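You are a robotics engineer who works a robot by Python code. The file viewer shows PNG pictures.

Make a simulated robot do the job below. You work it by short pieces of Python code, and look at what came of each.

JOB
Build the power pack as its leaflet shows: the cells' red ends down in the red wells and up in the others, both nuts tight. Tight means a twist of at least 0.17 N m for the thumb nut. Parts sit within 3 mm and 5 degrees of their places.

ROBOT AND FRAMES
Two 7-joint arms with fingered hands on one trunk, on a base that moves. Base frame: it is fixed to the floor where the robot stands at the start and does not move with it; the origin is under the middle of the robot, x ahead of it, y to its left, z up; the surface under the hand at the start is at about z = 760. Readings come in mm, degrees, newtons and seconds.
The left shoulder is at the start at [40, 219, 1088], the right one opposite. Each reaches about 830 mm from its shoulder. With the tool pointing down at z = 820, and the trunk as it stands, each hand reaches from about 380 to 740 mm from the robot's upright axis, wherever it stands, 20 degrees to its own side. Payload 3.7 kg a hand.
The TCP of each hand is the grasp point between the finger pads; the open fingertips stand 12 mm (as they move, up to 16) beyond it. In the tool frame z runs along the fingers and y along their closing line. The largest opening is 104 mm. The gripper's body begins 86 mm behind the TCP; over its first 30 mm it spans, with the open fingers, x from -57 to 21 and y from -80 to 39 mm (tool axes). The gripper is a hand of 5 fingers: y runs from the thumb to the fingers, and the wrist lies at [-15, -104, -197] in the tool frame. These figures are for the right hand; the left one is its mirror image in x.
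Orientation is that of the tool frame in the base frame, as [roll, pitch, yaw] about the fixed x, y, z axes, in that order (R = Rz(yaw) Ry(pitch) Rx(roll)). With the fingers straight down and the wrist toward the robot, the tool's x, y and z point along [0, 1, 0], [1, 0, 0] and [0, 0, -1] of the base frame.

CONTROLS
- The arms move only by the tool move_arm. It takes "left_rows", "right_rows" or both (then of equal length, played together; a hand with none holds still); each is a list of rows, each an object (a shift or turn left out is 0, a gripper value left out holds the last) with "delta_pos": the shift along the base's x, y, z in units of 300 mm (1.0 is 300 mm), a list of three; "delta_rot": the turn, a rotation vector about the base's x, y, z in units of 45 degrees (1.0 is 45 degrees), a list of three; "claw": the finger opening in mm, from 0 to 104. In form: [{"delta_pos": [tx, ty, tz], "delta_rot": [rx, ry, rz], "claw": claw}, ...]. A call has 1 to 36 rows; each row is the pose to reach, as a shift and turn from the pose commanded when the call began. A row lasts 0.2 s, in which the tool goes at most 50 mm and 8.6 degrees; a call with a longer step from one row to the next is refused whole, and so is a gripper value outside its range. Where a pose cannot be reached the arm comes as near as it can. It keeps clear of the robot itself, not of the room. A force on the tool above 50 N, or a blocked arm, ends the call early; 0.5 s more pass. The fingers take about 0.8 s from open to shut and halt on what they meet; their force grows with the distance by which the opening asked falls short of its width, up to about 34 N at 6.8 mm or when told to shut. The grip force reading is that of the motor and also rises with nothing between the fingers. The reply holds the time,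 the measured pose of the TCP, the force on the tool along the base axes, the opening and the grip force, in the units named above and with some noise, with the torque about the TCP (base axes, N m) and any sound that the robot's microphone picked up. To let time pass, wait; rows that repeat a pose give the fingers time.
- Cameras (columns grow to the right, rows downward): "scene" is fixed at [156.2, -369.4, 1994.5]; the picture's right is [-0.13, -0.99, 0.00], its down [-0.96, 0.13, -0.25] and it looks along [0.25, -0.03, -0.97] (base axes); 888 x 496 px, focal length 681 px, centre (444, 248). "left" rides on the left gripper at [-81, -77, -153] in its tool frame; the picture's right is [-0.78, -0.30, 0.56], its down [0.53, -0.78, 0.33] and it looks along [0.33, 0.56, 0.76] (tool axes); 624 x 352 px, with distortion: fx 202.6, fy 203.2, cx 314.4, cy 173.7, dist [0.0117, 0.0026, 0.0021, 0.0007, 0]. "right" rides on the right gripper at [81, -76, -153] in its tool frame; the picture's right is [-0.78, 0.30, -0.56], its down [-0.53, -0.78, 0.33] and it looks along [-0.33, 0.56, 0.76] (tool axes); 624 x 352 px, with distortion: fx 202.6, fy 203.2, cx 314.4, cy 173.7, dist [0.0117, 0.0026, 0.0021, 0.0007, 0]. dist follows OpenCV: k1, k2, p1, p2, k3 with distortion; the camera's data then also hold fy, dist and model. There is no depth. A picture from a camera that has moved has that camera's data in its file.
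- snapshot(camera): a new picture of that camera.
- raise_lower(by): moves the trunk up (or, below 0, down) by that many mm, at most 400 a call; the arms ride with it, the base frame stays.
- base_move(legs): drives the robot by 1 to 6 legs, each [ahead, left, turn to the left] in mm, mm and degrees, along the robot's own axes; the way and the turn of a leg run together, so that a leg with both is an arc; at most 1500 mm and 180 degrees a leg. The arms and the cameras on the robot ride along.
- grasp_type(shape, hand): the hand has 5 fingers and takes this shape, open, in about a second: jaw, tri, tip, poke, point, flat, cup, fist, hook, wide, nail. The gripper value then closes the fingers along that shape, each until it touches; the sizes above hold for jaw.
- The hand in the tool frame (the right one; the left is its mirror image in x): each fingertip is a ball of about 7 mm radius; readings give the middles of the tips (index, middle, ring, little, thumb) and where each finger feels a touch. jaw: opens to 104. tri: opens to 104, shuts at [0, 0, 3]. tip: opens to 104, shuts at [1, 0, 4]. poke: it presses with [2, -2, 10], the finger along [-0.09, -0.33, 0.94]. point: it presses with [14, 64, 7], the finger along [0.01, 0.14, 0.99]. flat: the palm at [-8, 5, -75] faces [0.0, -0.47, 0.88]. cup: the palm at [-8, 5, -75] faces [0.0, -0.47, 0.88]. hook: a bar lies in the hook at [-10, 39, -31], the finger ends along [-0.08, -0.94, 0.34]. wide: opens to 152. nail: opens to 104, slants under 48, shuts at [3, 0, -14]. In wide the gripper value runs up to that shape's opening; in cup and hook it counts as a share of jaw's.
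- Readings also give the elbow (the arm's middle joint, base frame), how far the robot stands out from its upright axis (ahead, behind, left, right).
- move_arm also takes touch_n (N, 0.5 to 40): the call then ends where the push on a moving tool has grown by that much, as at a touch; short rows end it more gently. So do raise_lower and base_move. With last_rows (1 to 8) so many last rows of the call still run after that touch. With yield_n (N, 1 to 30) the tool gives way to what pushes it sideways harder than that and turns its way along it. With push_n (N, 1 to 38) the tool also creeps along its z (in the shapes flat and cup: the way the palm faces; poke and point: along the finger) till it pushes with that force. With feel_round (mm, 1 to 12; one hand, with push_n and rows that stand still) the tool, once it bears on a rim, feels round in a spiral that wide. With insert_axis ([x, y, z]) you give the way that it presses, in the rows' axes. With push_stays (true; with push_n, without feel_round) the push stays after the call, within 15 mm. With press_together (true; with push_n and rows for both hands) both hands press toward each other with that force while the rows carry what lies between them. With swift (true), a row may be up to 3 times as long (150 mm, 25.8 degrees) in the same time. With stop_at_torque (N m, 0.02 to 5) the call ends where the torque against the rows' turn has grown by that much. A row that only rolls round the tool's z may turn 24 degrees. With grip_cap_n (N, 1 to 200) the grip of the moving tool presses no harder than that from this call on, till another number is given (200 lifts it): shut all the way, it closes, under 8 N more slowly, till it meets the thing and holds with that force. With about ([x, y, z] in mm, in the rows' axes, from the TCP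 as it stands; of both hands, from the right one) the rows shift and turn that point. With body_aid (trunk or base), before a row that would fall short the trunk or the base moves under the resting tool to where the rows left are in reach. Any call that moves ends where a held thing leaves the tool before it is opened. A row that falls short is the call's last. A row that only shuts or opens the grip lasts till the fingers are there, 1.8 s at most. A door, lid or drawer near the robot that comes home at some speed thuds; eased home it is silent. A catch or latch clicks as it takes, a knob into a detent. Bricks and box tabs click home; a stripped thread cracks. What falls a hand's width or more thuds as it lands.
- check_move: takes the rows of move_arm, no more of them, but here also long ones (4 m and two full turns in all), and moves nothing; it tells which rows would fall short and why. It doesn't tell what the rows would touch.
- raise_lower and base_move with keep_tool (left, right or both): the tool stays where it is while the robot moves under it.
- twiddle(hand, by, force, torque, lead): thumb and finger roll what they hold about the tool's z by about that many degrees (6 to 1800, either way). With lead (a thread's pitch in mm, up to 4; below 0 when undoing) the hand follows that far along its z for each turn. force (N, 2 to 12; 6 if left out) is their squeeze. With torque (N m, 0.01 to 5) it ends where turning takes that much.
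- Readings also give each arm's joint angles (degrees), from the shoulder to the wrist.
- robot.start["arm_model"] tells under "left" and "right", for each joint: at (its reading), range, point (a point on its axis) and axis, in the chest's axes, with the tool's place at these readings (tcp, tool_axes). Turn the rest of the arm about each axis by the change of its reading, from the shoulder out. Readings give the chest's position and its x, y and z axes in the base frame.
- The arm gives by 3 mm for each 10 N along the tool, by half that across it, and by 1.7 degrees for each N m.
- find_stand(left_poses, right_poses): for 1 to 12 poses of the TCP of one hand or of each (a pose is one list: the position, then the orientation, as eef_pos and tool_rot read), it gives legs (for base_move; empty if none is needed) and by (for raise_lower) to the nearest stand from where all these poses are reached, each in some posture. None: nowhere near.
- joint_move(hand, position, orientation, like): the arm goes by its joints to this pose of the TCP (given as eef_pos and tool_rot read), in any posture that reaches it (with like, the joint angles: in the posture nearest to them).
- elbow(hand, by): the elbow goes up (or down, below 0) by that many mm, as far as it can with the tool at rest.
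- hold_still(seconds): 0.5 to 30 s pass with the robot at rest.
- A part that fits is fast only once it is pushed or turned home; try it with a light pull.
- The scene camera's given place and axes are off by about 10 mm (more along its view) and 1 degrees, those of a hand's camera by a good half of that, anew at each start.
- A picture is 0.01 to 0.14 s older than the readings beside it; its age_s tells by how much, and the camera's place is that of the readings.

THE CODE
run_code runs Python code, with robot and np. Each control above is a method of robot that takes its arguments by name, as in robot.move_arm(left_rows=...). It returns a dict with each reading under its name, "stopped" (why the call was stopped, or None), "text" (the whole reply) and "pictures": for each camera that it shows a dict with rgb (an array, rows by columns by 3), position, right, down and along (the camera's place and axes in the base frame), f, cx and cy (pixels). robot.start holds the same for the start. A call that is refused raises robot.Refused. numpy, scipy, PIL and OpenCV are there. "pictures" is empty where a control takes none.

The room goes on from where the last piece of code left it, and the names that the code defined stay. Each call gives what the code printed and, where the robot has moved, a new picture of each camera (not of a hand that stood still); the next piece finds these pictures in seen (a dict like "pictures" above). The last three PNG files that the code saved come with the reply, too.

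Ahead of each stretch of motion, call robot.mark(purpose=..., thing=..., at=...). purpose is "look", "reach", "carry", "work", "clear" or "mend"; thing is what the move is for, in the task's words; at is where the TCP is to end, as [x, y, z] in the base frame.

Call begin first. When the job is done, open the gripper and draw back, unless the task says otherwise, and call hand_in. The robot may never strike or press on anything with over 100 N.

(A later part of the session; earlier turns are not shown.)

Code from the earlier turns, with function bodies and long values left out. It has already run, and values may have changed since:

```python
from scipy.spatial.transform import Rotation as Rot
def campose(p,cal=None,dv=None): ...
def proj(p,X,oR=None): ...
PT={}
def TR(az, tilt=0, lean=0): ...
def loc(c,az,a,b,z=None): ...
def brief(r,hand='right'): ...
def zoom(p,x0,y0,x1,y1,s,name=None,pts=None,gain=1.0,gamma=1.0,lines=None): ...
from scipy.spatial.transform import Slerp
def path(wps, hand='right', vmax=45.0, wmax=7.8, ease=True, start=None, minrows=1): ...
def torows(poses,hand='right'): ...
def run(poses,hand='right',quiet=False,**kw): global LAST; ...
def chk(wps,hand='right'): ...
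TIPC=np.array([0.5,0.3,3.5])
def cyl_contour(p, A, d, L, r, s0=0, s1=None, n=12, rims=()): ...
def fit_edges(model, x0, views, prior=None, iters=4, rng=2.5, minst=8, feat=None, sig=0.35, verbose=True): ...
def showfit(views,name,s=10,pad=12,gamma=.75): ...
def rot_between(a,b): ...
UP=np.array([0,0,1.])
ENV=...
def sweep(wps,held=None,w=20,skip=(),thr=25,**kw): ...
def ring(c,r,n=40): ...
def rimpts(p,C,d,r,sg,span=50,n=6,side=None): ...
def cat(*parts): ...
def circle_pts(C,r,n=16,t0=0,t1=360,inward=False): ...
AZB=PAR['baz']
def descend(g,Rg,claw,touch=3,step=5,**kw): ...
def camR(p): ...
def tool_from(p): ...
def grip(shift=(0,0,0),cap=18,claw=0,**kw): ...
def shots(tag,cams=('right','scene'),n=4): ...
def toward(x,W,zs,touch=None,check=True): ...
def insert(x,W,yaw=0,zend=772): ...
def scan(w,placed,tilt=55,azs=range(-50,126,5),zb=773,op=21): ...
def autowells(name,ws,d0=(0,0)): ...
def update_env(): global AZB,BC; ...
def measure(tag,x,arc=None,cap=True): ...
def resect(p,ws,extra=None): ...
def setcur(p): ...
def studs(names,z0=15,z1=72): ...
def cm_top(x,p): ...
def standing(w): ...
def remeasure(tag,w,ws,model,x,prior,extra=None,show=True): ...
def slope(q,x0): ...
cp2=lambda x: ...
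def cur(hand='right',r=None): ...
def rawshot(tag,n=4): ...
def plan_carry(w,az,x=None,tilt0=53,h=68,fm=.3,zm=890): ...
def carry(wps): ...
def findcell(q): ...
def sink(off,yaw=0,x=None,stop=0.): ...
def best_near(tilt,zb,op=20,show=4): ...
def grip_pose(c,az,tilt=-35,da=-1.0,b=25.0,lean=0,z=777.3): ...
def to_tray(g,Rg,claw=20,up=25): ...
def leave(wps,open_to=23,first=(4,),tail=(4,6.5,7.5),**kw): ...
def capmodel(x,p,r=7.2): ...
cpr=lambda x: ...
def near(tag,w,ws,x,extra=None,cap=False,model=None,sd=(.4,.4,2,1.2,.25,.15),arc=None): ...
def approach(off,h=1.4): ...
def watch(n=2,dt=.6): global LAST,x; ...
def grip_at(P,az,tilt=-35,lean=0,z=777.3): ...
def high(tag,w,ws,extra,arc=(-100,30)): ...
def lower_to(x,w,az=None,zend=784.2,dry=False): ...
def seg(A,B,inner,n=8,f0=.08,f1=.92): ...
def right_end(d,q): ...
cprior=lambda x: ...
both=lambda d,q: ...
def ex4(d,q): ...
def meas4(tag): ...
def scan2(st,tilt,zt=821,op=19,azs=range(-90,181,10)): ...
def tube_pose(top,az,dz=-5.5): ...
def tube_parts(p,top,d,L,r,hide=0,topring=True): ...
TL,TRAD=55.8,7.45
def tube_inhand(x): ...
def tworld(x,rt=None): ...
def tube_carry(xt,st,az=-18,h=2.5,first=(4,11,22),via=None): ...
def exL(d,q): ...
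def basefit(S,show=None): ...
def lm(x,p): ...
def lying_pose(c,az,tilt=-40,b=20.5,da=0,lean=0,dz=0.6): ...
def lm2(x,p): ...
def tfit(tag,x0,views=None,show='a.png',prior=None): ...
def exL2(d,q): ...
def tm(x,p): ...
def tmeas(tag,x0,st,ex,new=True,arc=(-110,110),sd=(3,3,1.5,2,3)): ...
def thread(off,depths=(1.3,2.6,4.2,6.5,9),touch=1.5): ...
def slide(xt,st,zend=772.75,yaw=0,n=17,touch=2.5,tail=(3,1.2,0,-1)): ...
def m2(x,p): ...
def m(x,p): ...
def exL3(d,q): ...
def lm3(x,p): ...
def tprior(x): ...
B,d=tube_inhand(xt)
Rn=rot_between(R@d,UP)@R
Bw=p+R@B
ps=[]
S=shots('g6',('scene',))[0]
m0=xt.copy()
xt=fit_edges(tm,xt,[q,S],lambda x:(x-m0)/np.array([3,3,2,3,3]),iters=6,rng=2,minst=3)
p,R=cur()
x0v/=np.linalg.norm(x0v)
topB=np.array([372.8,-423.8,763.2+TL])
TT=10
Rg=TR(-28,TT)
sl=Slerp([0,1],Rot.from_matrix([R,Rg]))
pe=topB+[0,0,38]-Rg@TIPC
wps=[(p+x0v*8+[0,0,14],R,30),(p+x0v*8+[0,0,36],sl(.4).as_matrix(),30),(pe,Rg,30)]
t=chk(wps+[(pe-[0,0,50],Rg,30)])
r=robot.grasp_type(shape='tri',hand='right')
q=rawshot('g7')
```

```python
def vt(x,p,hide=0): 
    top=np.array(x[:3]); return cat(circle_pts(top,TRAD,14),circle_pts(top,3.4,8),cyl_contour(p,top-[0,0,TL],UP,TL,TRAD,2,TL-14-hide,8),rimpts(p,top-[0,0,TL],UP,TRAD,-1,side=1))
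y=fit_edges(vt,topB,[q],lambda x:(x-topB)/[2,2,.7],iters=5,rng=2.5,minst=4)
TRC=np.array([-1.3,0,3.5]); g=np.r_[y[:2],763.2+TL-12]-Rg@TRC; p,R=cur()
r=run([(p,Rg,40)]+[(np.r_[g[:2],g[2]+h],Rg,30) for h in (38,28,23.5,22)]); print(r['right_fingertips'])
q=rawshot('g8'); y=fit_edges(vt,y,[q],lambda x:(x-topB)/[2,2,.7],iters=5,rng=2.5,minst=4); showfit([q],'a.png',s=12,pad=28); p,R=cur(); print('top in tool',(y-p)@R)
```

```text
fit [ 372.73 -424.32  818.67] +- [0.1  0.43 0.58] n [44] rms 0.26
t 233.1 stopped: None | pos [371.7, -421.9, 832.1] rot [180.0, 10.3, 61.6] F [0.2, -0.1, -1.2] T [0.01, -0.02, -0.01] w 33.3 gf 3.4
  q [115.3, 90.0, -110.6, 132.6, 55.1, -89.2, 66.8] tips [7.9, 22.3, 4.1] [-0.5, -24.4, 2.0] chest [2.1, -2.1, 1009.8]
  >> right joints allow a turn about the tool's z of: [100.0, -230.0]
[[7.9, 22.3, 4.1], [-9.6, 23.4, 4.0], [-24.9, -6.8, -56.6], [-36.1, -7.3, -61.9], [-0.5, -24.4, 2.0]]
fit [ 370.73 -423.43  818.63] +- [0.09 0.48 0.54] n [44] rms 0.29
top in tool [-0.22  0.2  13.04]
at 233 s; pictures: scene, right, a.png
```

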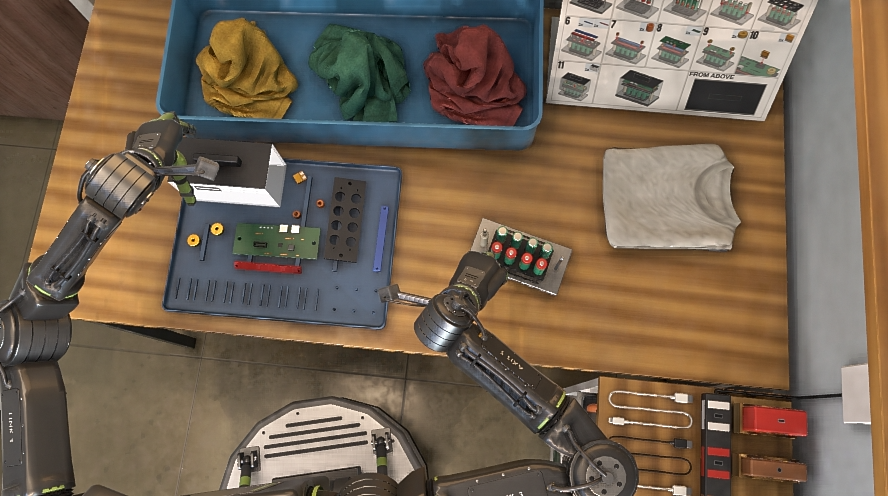

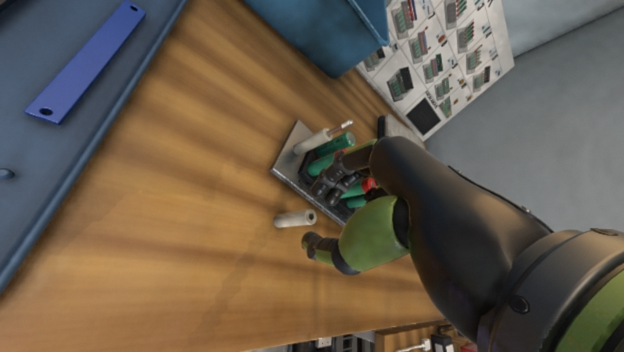

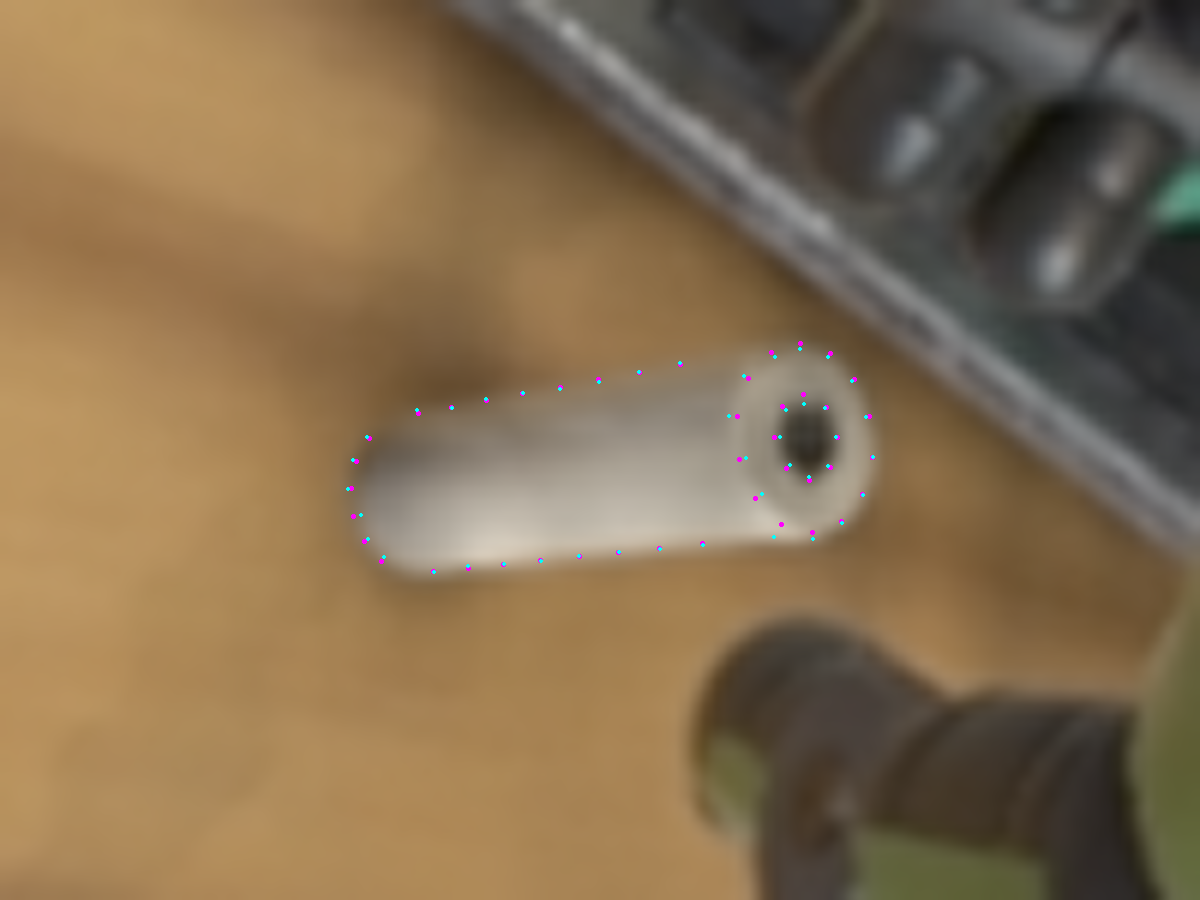

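```python
TRC=np.array([-0.8,0.9,3.5]); g=y-[0,0,12]-Rg@TRC
r=descend(g,Rg,24,touch=2); print(r['right_fingertips'])
q=rawshot('g9'); y=fit_edges(vt,y,[q],lambda x:(x-y)/[2,2,.7],iters=5,rng=2.5,minst=4); p,R=cur(); sh=y-[0,0,12]-R@TRC-p; print('shift',sh); showfit([q],'b.png',s=12,pad=20)
if np.abs(sh).max()<2.2:
    r=run([(p+sh*.7,R,0)]*2,grip_cap_n=4); print(r['right_fingertips'])
    q=rawshot('g10'); zoom(q,260,165,365,260,11,'a.png',gamma=.8,lines=[ring(y,7.45),ring(y-[0,0,TL],7.45)])
```

```text
t 234.5 stopped: None | pos [370.5, -422.4, 811.5] rot [-179.9, 9.7, 62.1] F [-0.4, 0.4, -0.1] T [0.0, 0.0, 0.0] w 23.6 gf 0.1
  q [112.5, 91.0, -112.3, 132.8, 52.1, -85.7, 67.8] tips [9.4, 19.1, 4.0] [0.1, -20.1, 3.3] chest [2.1, -2.2, 1009.8]
  >> right joints allow a turn about the tool's z of: [100.0, -230.0]
[[9.4, 19.1, 4.0], [-9.2, 18.7, 4.6], [-24.9, -7.6, -55.6], [-36.1, -7.3, -61.9], [0.1, -20.1, 3.3]]
fit [ 371.53 -424.91  818.45] +- [0.09 0.45 0.47] n [44] rms 0.23
shift [ 0.33 -0.77 -1.54]
t 235.4 stopped: None | pos [370.5, -422.0, 811.0] rot [-179.8, 9.7, 62.2] F [0.5, -0.7, 1.5] T [-0.02, -0.05, 0.0] w 4.3 gf 4.1
  q [112.4, 91.0, -112.3, 132.8, 52.0, -85.7, 68.0] tips [8.9, 9.6, 5.1] [0.0, -14.2, 3.6] chest [2.1, -2.1, 1009.8]
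  >> right_touch: [[4.9, 3.8, 6.1], [-4.0, 6.1, 5.1], -, -, [-0.3, -6.8, 3.2]]
  >> right joints allow a turn about the tool's z of: [100.0, -230.0]
[[8.9, 9.6, 5.1], [-9.2, 9.0, 4.9], [-24.9, -7.6, -55.6], [-36.1, -7.3, -61.9], [0.0, -14.2, 3.6]]
at 235 s; pictures: scene, right, b.png, a.png
```

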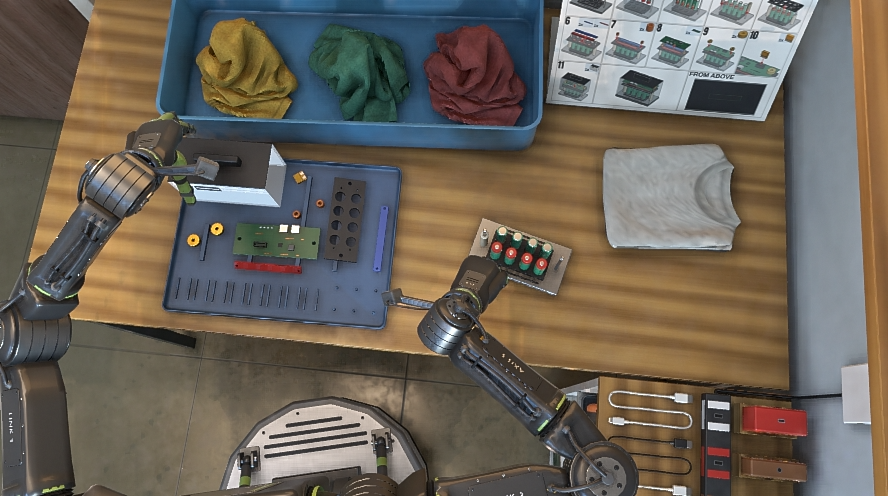

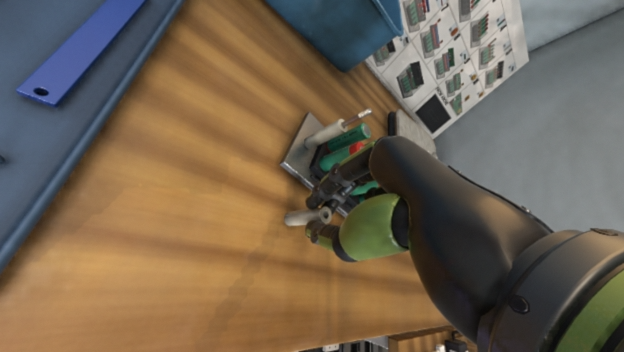

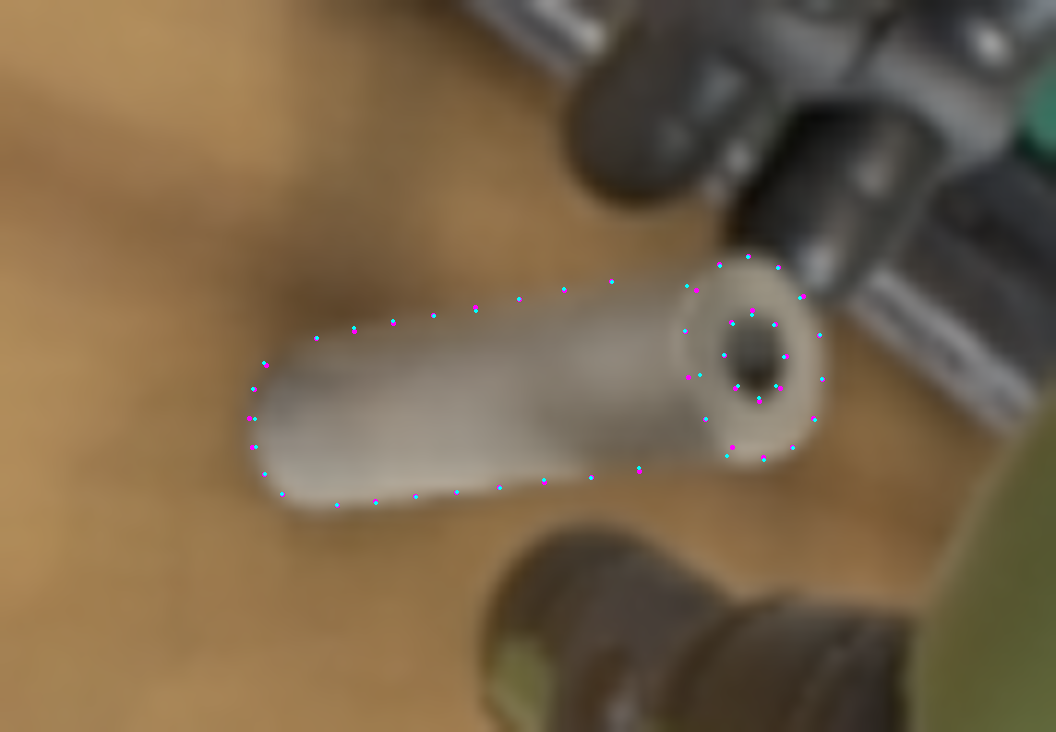

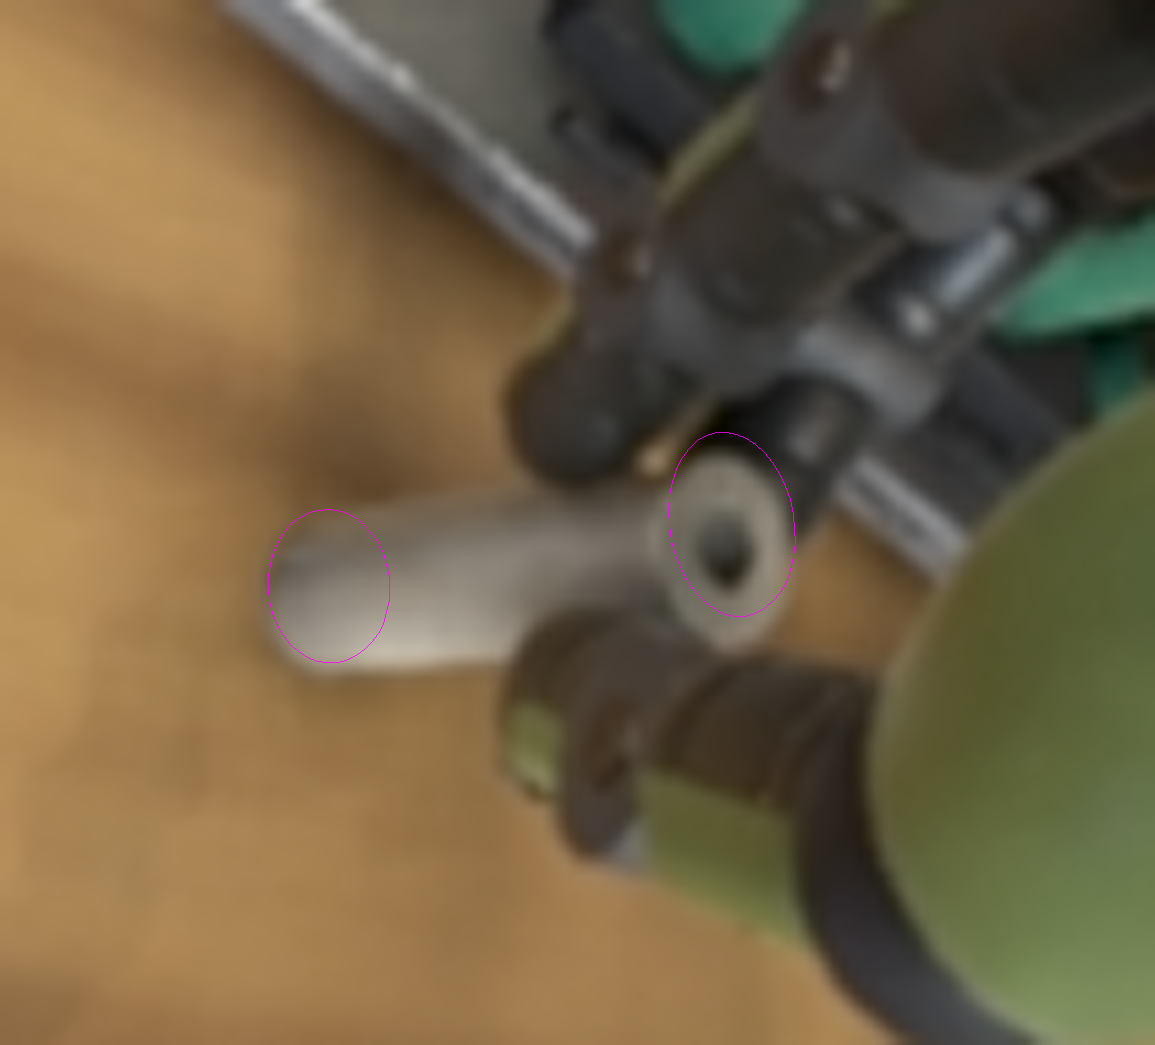

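```python
RT0=TR(0,TT); LV=RT0.T@np.array([[0,1,0],[1,0,0],[0,0,1.]]).T
def tm3(x,p):
    B,d=tworld(x,p['rt']); top=B+d*TL
    X,I,T=cyl_contour(p,B,d,TL,TRAD,2,26,8)
    o=campose(p)[0]; w=o-top; w-=(w@d)*d; w/=np.linalg.norm(w); v=np.cross(d,w); t=np.radians(np.linspace(0,360,10,endpoint=False)); e=np.outer(np.cos(t),w)+np.outer(np.sin(t),v)
    t2=np.radians(np.linspace(110,250,6)); e2=np.outer(np.cos(t2),w)+np.outer(np.sin(t2),v)
    return cat((X,I,T),rimpts(p,B,d,TRAD,-1,side=1,span=60,n=8),(top+3.3*e,top+0*e,np.cross(d,e)),(top+TRAD*e2,top+0*e2,np.cross(d,e2)))
def p3(x):
    n=x[0]+x[2]*np.tan(np.radians(x[3])); yy=x[1]+x[2]*np.tan(np.radians(x[4]))
    return np.array([(n+.6)/.5,(yy+1.2)/1.5,(x[2]-43.6)/3,x[3]/4,x[4]/4])
xa=fit_edges(tm3,[-.5,0,43.6,0,-1],[q],p3,iters=5,rng=2.5,minst=3); showfit([q],'b.png',s=12,pad=20)
p,R=cur(); r=run([(p+[0,0,3],R,None),(p+[0,0,8],R,None),(p+[0,0,10],R,None)]); print(r['right_fingertips'])
q=rawshot('g11'); xb=fit_edges(tm3,xa,[q],p3,iters=5,rng=2.5,minst=3)
r=robot.hold_still(seconds=1.0); LAST=r; brief(r); print(r['right_fingertips'])
q=rawshot('g12'); xt=fit_edges(tm3,xb,[q],p3,iters=5,rng=2.5,minst=3); showfit([q],'a.png',s=12,pad=20)
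```

```text
fit [-1.28  0.36 42.75  0.81 -2.51] +- [0.36 0.25 0.56 0.34 0.28] n [40] rms 0.19
t 236.4 stopped: None | pos [371.6, -422.8, 818.4] rot [-179.8, 9.7, 62.2] F [0.4, -0.2, 0.8] T [0.0, -0.02, 0.0] w 4.8 gf 3.8
  q [113.2, 90.9, -111.0, 132.7, 53.5, -86.9, 67.1] tips [9.2, 8.2, 5.4] [0.1, -13.0, 2.8] chest [2.1, -2.2, 1009.8]
  >> right_touch: [[4.8, 4.1, 5.1], [-5.5, 6.4, 2.2], -, -, [-0.2, -8.1, 3.2]]
  >> right joints allow a turn about the tool's z of: [100.0, -230.0]
[[9.2, 8.2, 5.4], [-8.4, 9.7, 3.7], [-25.3, -5.8, -61.5], [-37.2, -7.3, -66.8], [0.1, -13.0, 2.8]]
fit [-5.22 -1.76 42.39  5.68  0.23] +- [0.39 0.26 0.62 0.32 0.28] n [40] rms 0.21
t 237.4 stopped: None | pos [371.7, -422.7, 818.4] rot [-179.8, 9.7, 62.2] F [-0.9, -0.9, 0.0] T [0.03, 0.0, 0.01] w 4.8 gf 4.1
  q [113.1, 90.9, -111.0, 132.7, 53.5, -86.9, 67.1] tips [9.2, 8.2, 5.4] [0.1, -13.0, 2.8] chest [2.1, -2.2, 1009.8]
  >> left_mean force: [-0.26, -0.2, -0.05]
  >> right_mean force: [0.26, -0.1, -0.01]
  >> right_touch: [[5.1, 3.6, 6.0], [-4.7, 6.1, 2.5], -, -, [0.3, -6.6, 3.1]]
[[9.2, 8.2, 5.4], [-8.4, 9.7, 3.7], [-25.3, -5.8, -61.5], [-37.2, -7.3, -66.8], [0.1, -13.0, 2.8]]
fit [-5.22 -1.73 42.37  5.68  0.16] +- [0.4  0.27 0.62 0.32 0.29] n [40] rms 0.22
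at 237 s; pictures: scene, right, b.png, a.png
```

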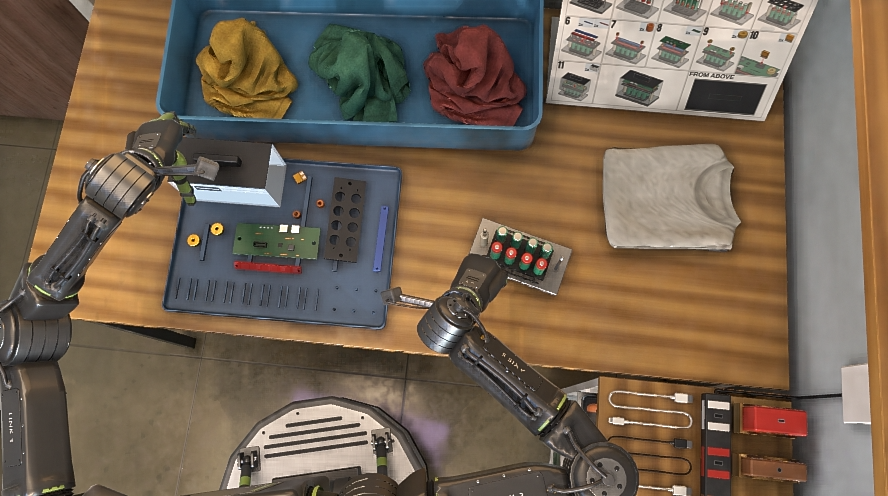

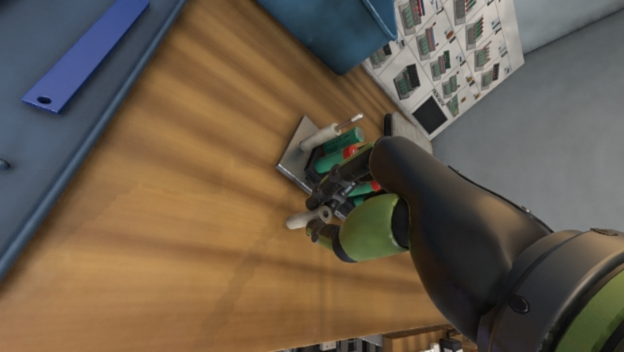

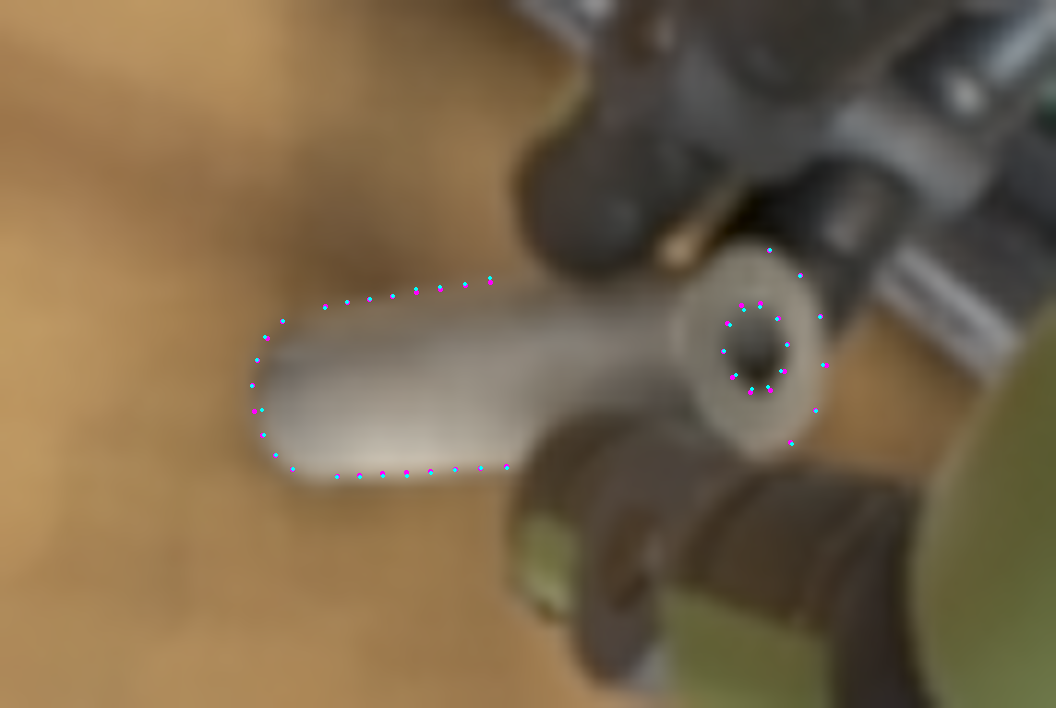

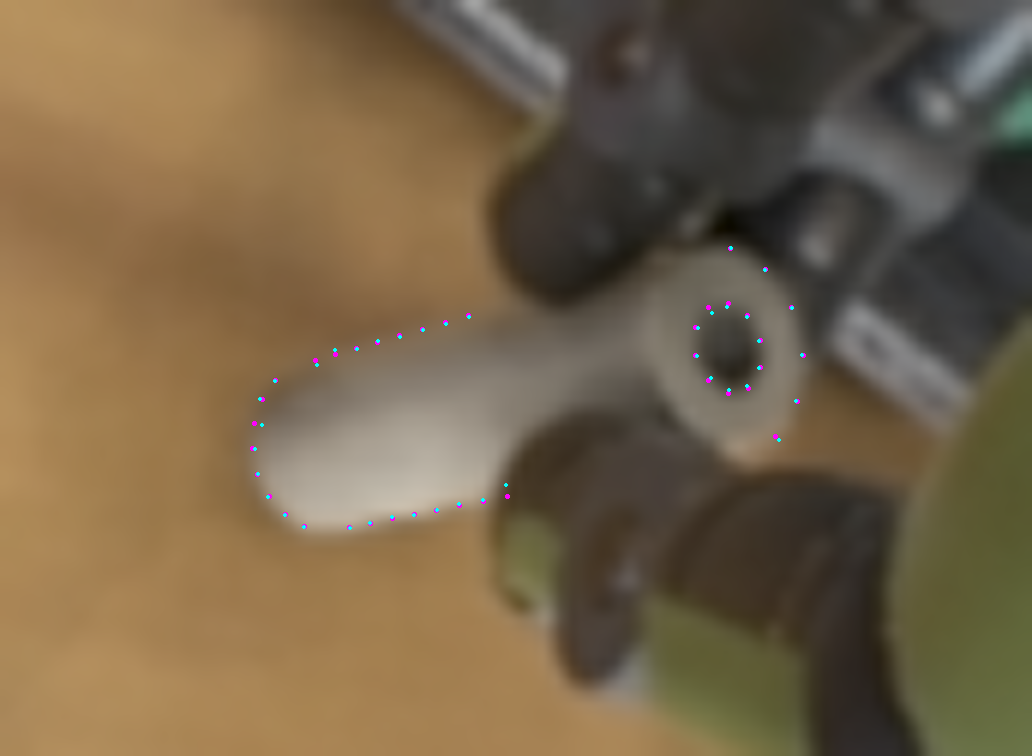

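```python
B,d=tube_inhand(xt); p,R=cur(); Rn=rot_between(R@d,UP)@R; pe=PT['studR']+[0,0,9]-Rn@B; ENV.pop('tubeB')
wps=[(p+[-2,-14,45],Rn),(np.r_[p[:2]+(pe-p)[:2]*.5-[12,0],pe[2]+2],Rn),(pe+[0,0,8],Rn)]
held=np.array([np.r_[B+d*k,7.5] for k in range(5,52,6)]); sweep(wps,held,skip=('table',))
ps=path(wps,vmax=24)+[(pe+[0,0,k],Rn,None) for k in (3.5,1,0)]
t=robot.check_move(right_rows=torows(ps+[(pe-[0,0,99],Rn,None)]))['text'].split('\n')[0]; print(t,len(ps)); assert t.startswith('every')
robot.mark(purpose='carry',thing='second white tube onto the right stud',at=[float(v) for v in pe-[0,0,99]])
r=run(ps)
q=rawshot('g13',6)
zoom(q,180,100,380,290,6,'a.png',gamma=.7,pts={'L':PT['studL'],'Rb':PT['studRb'],'R':PT['studR'],'B':tworld(xt)[0]},lines=[[PT[k] for k in ('bsFL','bsNL','bsNR','bsFR','bsFL')]])
```

```text
clear {'studR': (13.8, 1.0)} rows 6
every row is in reach 13
t 240.5 stopped: None | pos [398.8, -572.9, 918.5] rot [179.6, 4.8, 62.1] F [0.3, 0.5, 0.2] T [0.01, -0.01, -0.01] w 4.7 gf 3.9
  q [120.3, 94.8, -97.0, 102.2, 68.1, -84.0, 30.6] tips [9.2, 8.2, 5.4] [1.2, -12.3, 2.9] chest [0.7, -1.5, 1006.4]
  >> right_touch: [[5.7, 3.2, 5.3], [-4.7, 5.9, 4.5], -, -, [-0.6, -6.8, 3.3]]
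  >> right joints allow a turn about the tool's z of: [110.0, -120.0]
at 240 s; pictures: scene, right, a.png
```

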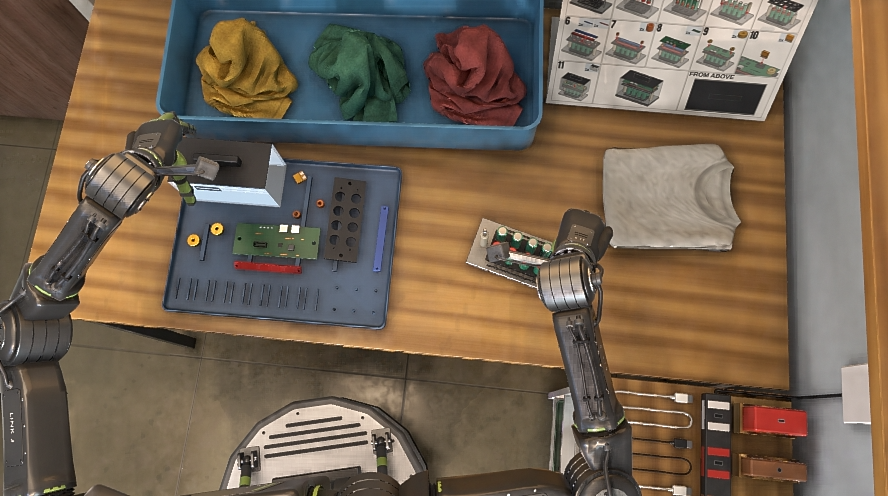

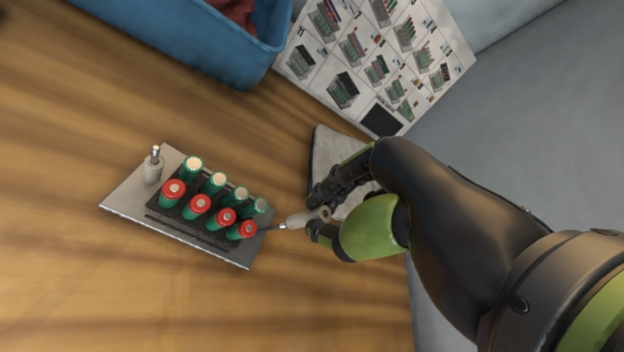

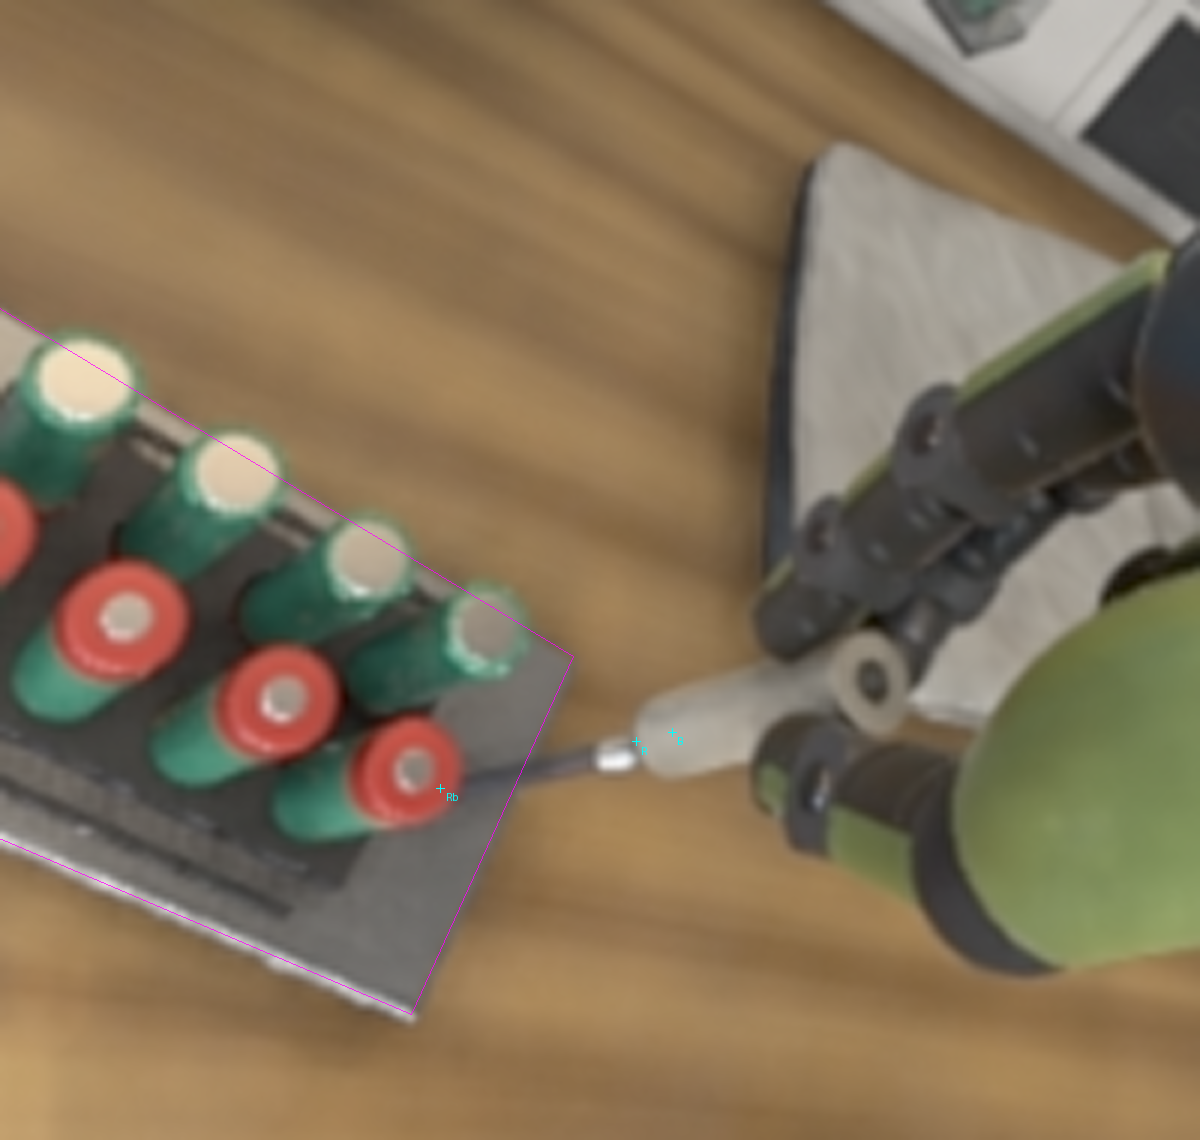

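```python
EA=loc([0,0,0],AZB,1,0); EB=loc([0,0,0],AZB,0,1)
def exT(d,q):
    return [seg(PT['bsNR']+d,PT['bsFR']+d,-5*EA,6,.05,.5),seg(PT['bsNR']+d,PT['bsFR']+d,-5*EA,5,.7,.97),seg(PT['bsFR']+d,PT['bsFL']+d,-5*EB,3,.01,.08),seg(PT['bsNL']+d,PT['bsFL']+d,5*EA,6,.05,.5),
            seg(PT['bsFL']+d,PT['bsFR']+d,-5*EB,4,.02,.12),seg(PT['bsNLb']+d,PT['bsNRb']+d,5*EB,12,.03,.97),cyl_contour(q,PT['studRb']+d,UP,90,2.9,42,74,8)]
def tmeas3(q,x0,st,ex):
    resect(q,[],ex); showfit([q],'b.png'); setcur(q)
    x=fit_edges(tm3,x0,[q],p3,iters=5,rng=2.5,minst=3); B,d=tworld(x); print('  off',B-PT[st],'axis',np.degrees(d[:2]))
    u,v=proj(q,PT[st])[0].astype(int); zoom(q,u-28,v-22,u+50,v+18,15,'a.png',gamma=.9,lines=[[PT[st]-[0,0,50],PT[st]],ring(PT[st],2.9),ring(B,TRAD),[B,B+d*TL],ring(B+d*TL,TRAD)])
    return x,B-PT[st]
xt,off=tmeas3(q,xt,'studR',exT)
```

```text
fit [-0.3  -0.74 -0.88] +- [0.08 0.11 0.3 ] n [52] rms 0.21
fit [-5.32 -2.06 42.49  6.03  0.8 ] +- [0.4  0.27 0.63 0.31 0.28] n [40] rms 0.25
  off [ 0.97 -0.57 10.14] axis [0.74 0.46]
at 240 s; pictures: b.png, a.png
```

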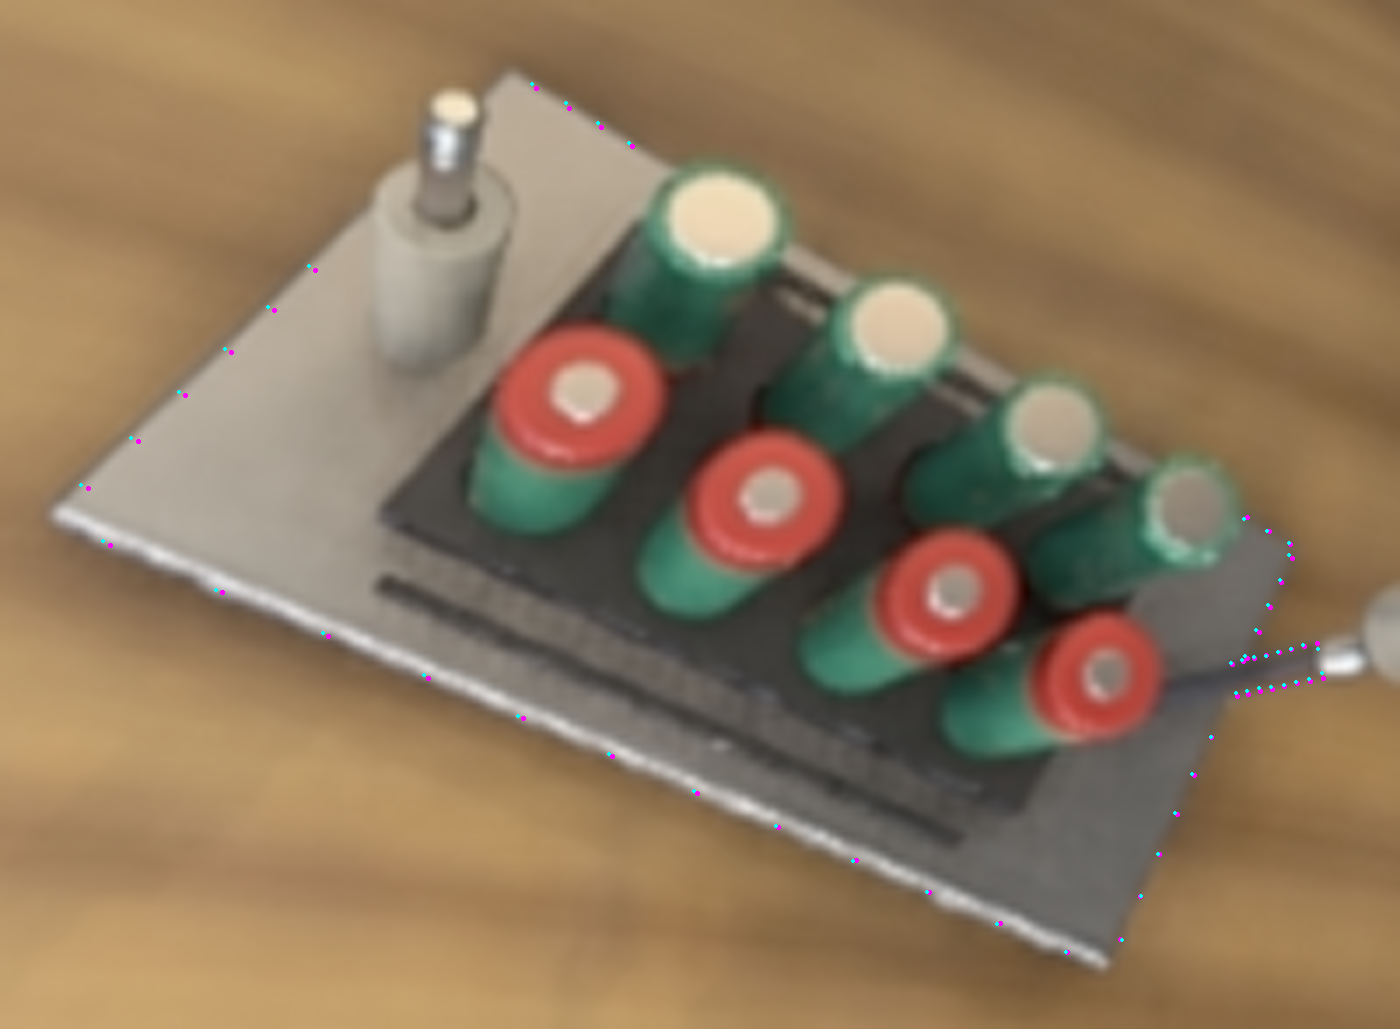

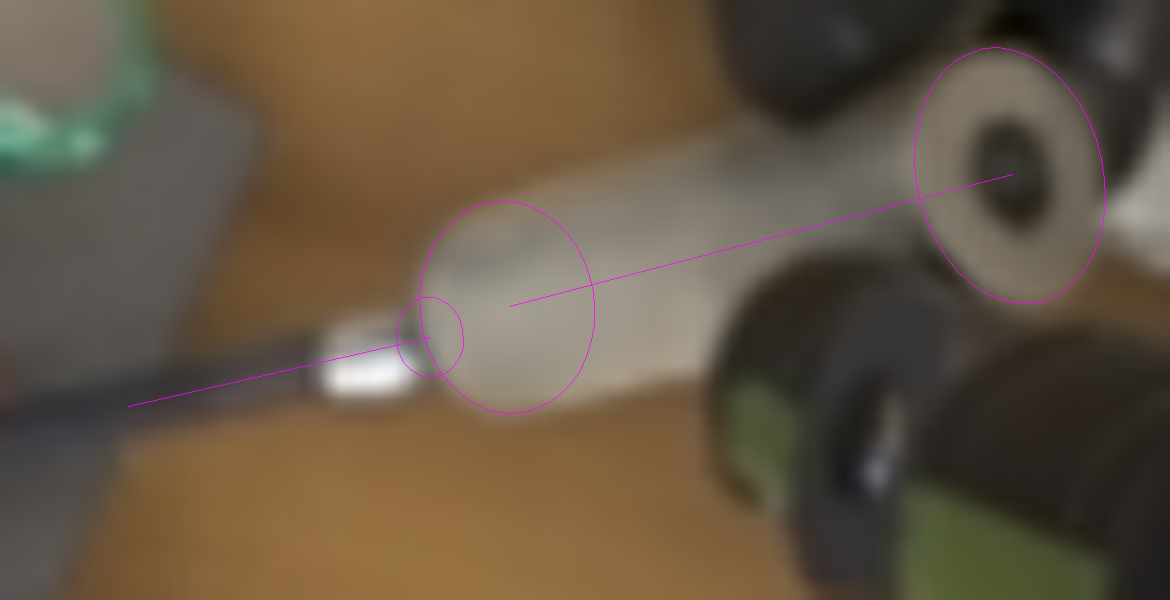

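```python
r=approach(off,1.5)
q=rawshot('g14',6); xt,off=tmeas3(q,xt,'studR',exT)
```

```text
t 241.5 stopped: None | pos [397.9, -571.1, 909.5] rot [179.6, 4.8, 62.1] F [0.4, 0.5, -0.1] T [0.01, 0.04, 0.02] w 4.7 gf 4.0
  q [119.5, 95.5, -97.5, 103.2, 67.7, -82.9, 31.4] tips [9.2, 8.2, 5.4] [1.2, -12.3, 2.9] chest [0.7, -1.5, 1006.4]
  >> right_touch: [[5.6, 4.0, 5.4], [-4.5, 5.8, 3.7], -, -, [-0.3, -6.7, 3.6]]
  >> right joints allow a turn about the tool's z of: [110.0, -120.0]
fit [-0.62 -0.38 -1.18] +- [0.08 0.11 0.29] n [52] rms 0.25
fit [-5.15 -2.26 42.54  5.82  1.04] +- [0.4  0.27 0.62 0.32 0.29] n [40] rms 0.24
  off [-0.12  1.66  1.51] axis [0.82 0.21]
at 242 s; pictures: scene, right, b.png, a.png
```

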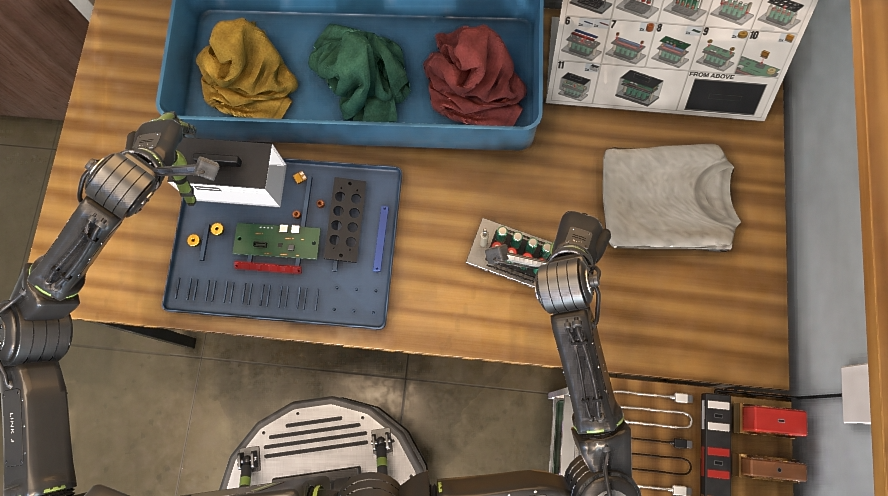

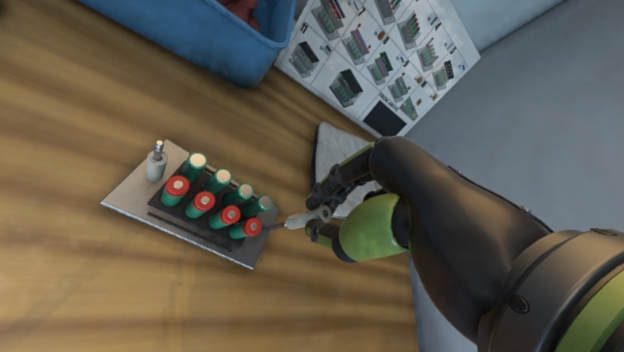

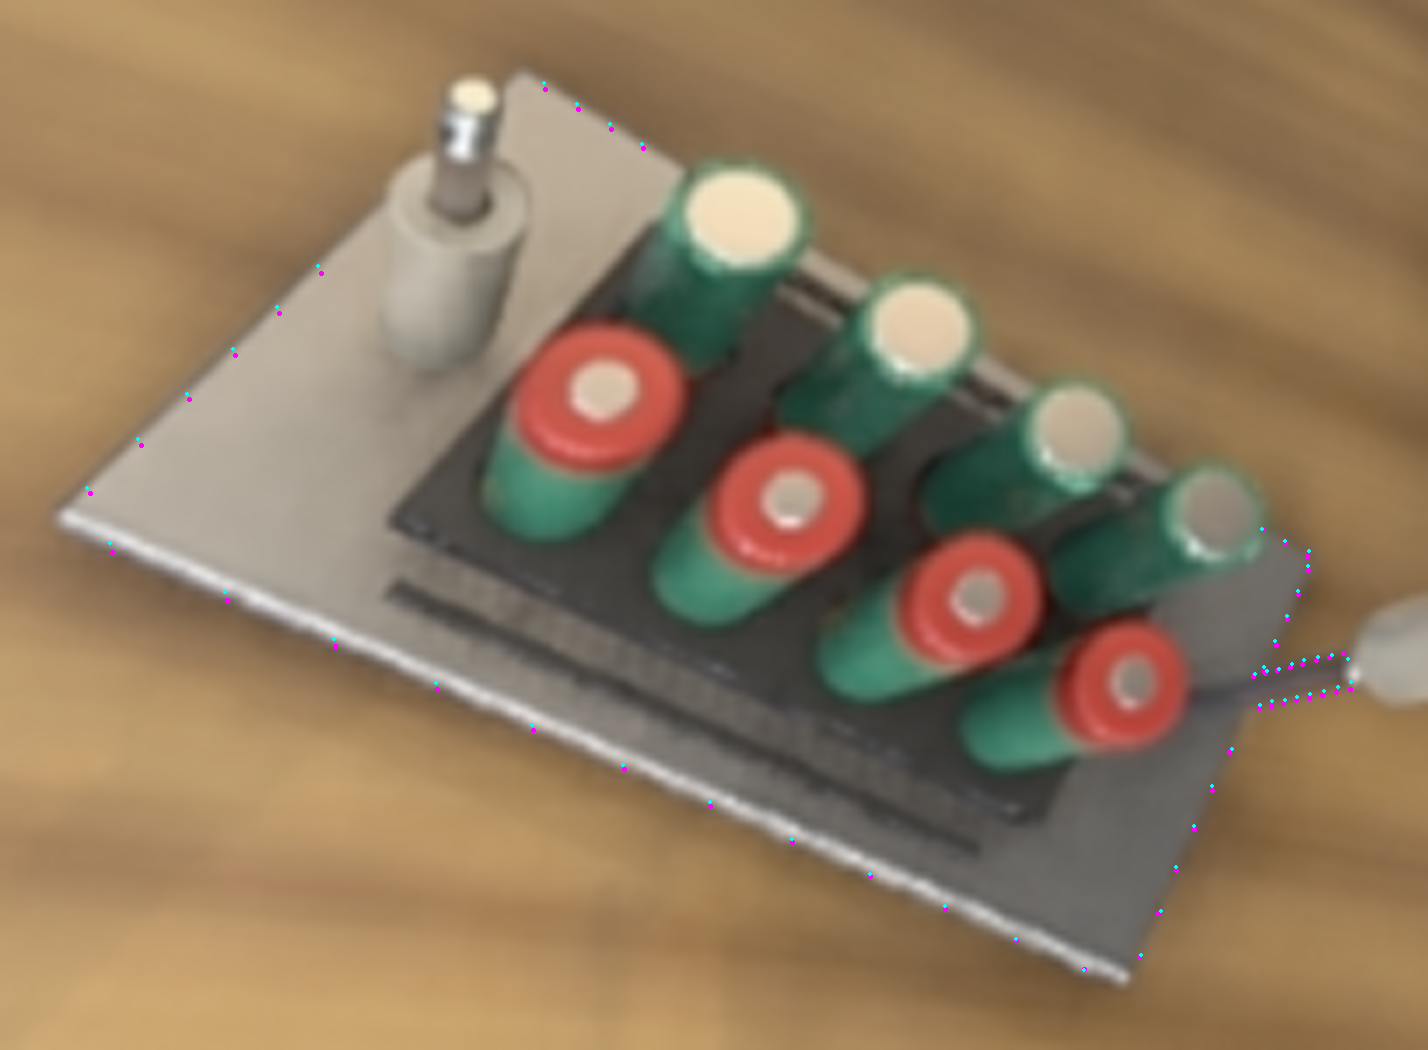

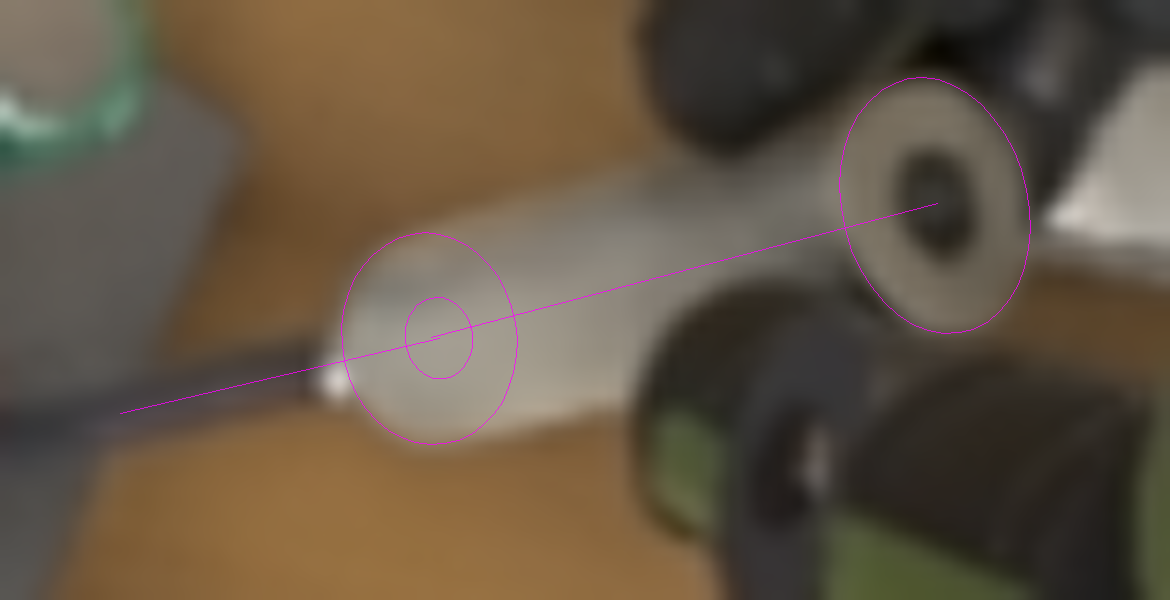

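```python
p,R=cur(); s=np.r_[-off[:2],0]
r=run([(p+s-[0,0,.2],R,None),(p+s-[0,0,.5],R,None)])
q=rawshot('g15',6); xt,off=tmeas3(q,xt,'studR',exT)
if np.linalg.norm(off[:2])<.75:
    r=thread(off,touch=2)
    q=rawshot('g16',6); xt2,off=tmeas3(q,xt,'studR',exT)
```

```text
t 242.3 stopped: None | pos [397.9, -572.7, 908.9] rot [179.7, 4.8, 62.1] F [-0.8, 0.3, 0.1] T [0.0, -0.01, 0.04] w 4.7 gf 3.8
  q [119.3, 95.5, -97.5, 102.7, 67.8, -82.6, 30.9] tips [9.2, 8.2, 5.4] [1.2, -12.3, 2.9] chest [0.6, -1.4, 1006.4]
  >> right_touch: [[6.2, 4.0, 5.0], [-3.3, 6.6, 2.3], -, -, [0.3, -7.0, 2.4]]
  >> right joints allow a turn about the tool's z of: [110.0, -120.0]
fit [-1.83 -1.41 -0.72] +- [0.08 0.11 0.29] n [52] rms 0.22
fit [-3.05 -3.54 42.98  3.03  2.79] +- [0.37 0.26 0.58 0.33 0.3 ] n [40] rms 0.22
  off [-0.15  1.42  0.92] axis [ 1.22 -3.08]
at 242 s; pictures: scene, b.png, a.png
```

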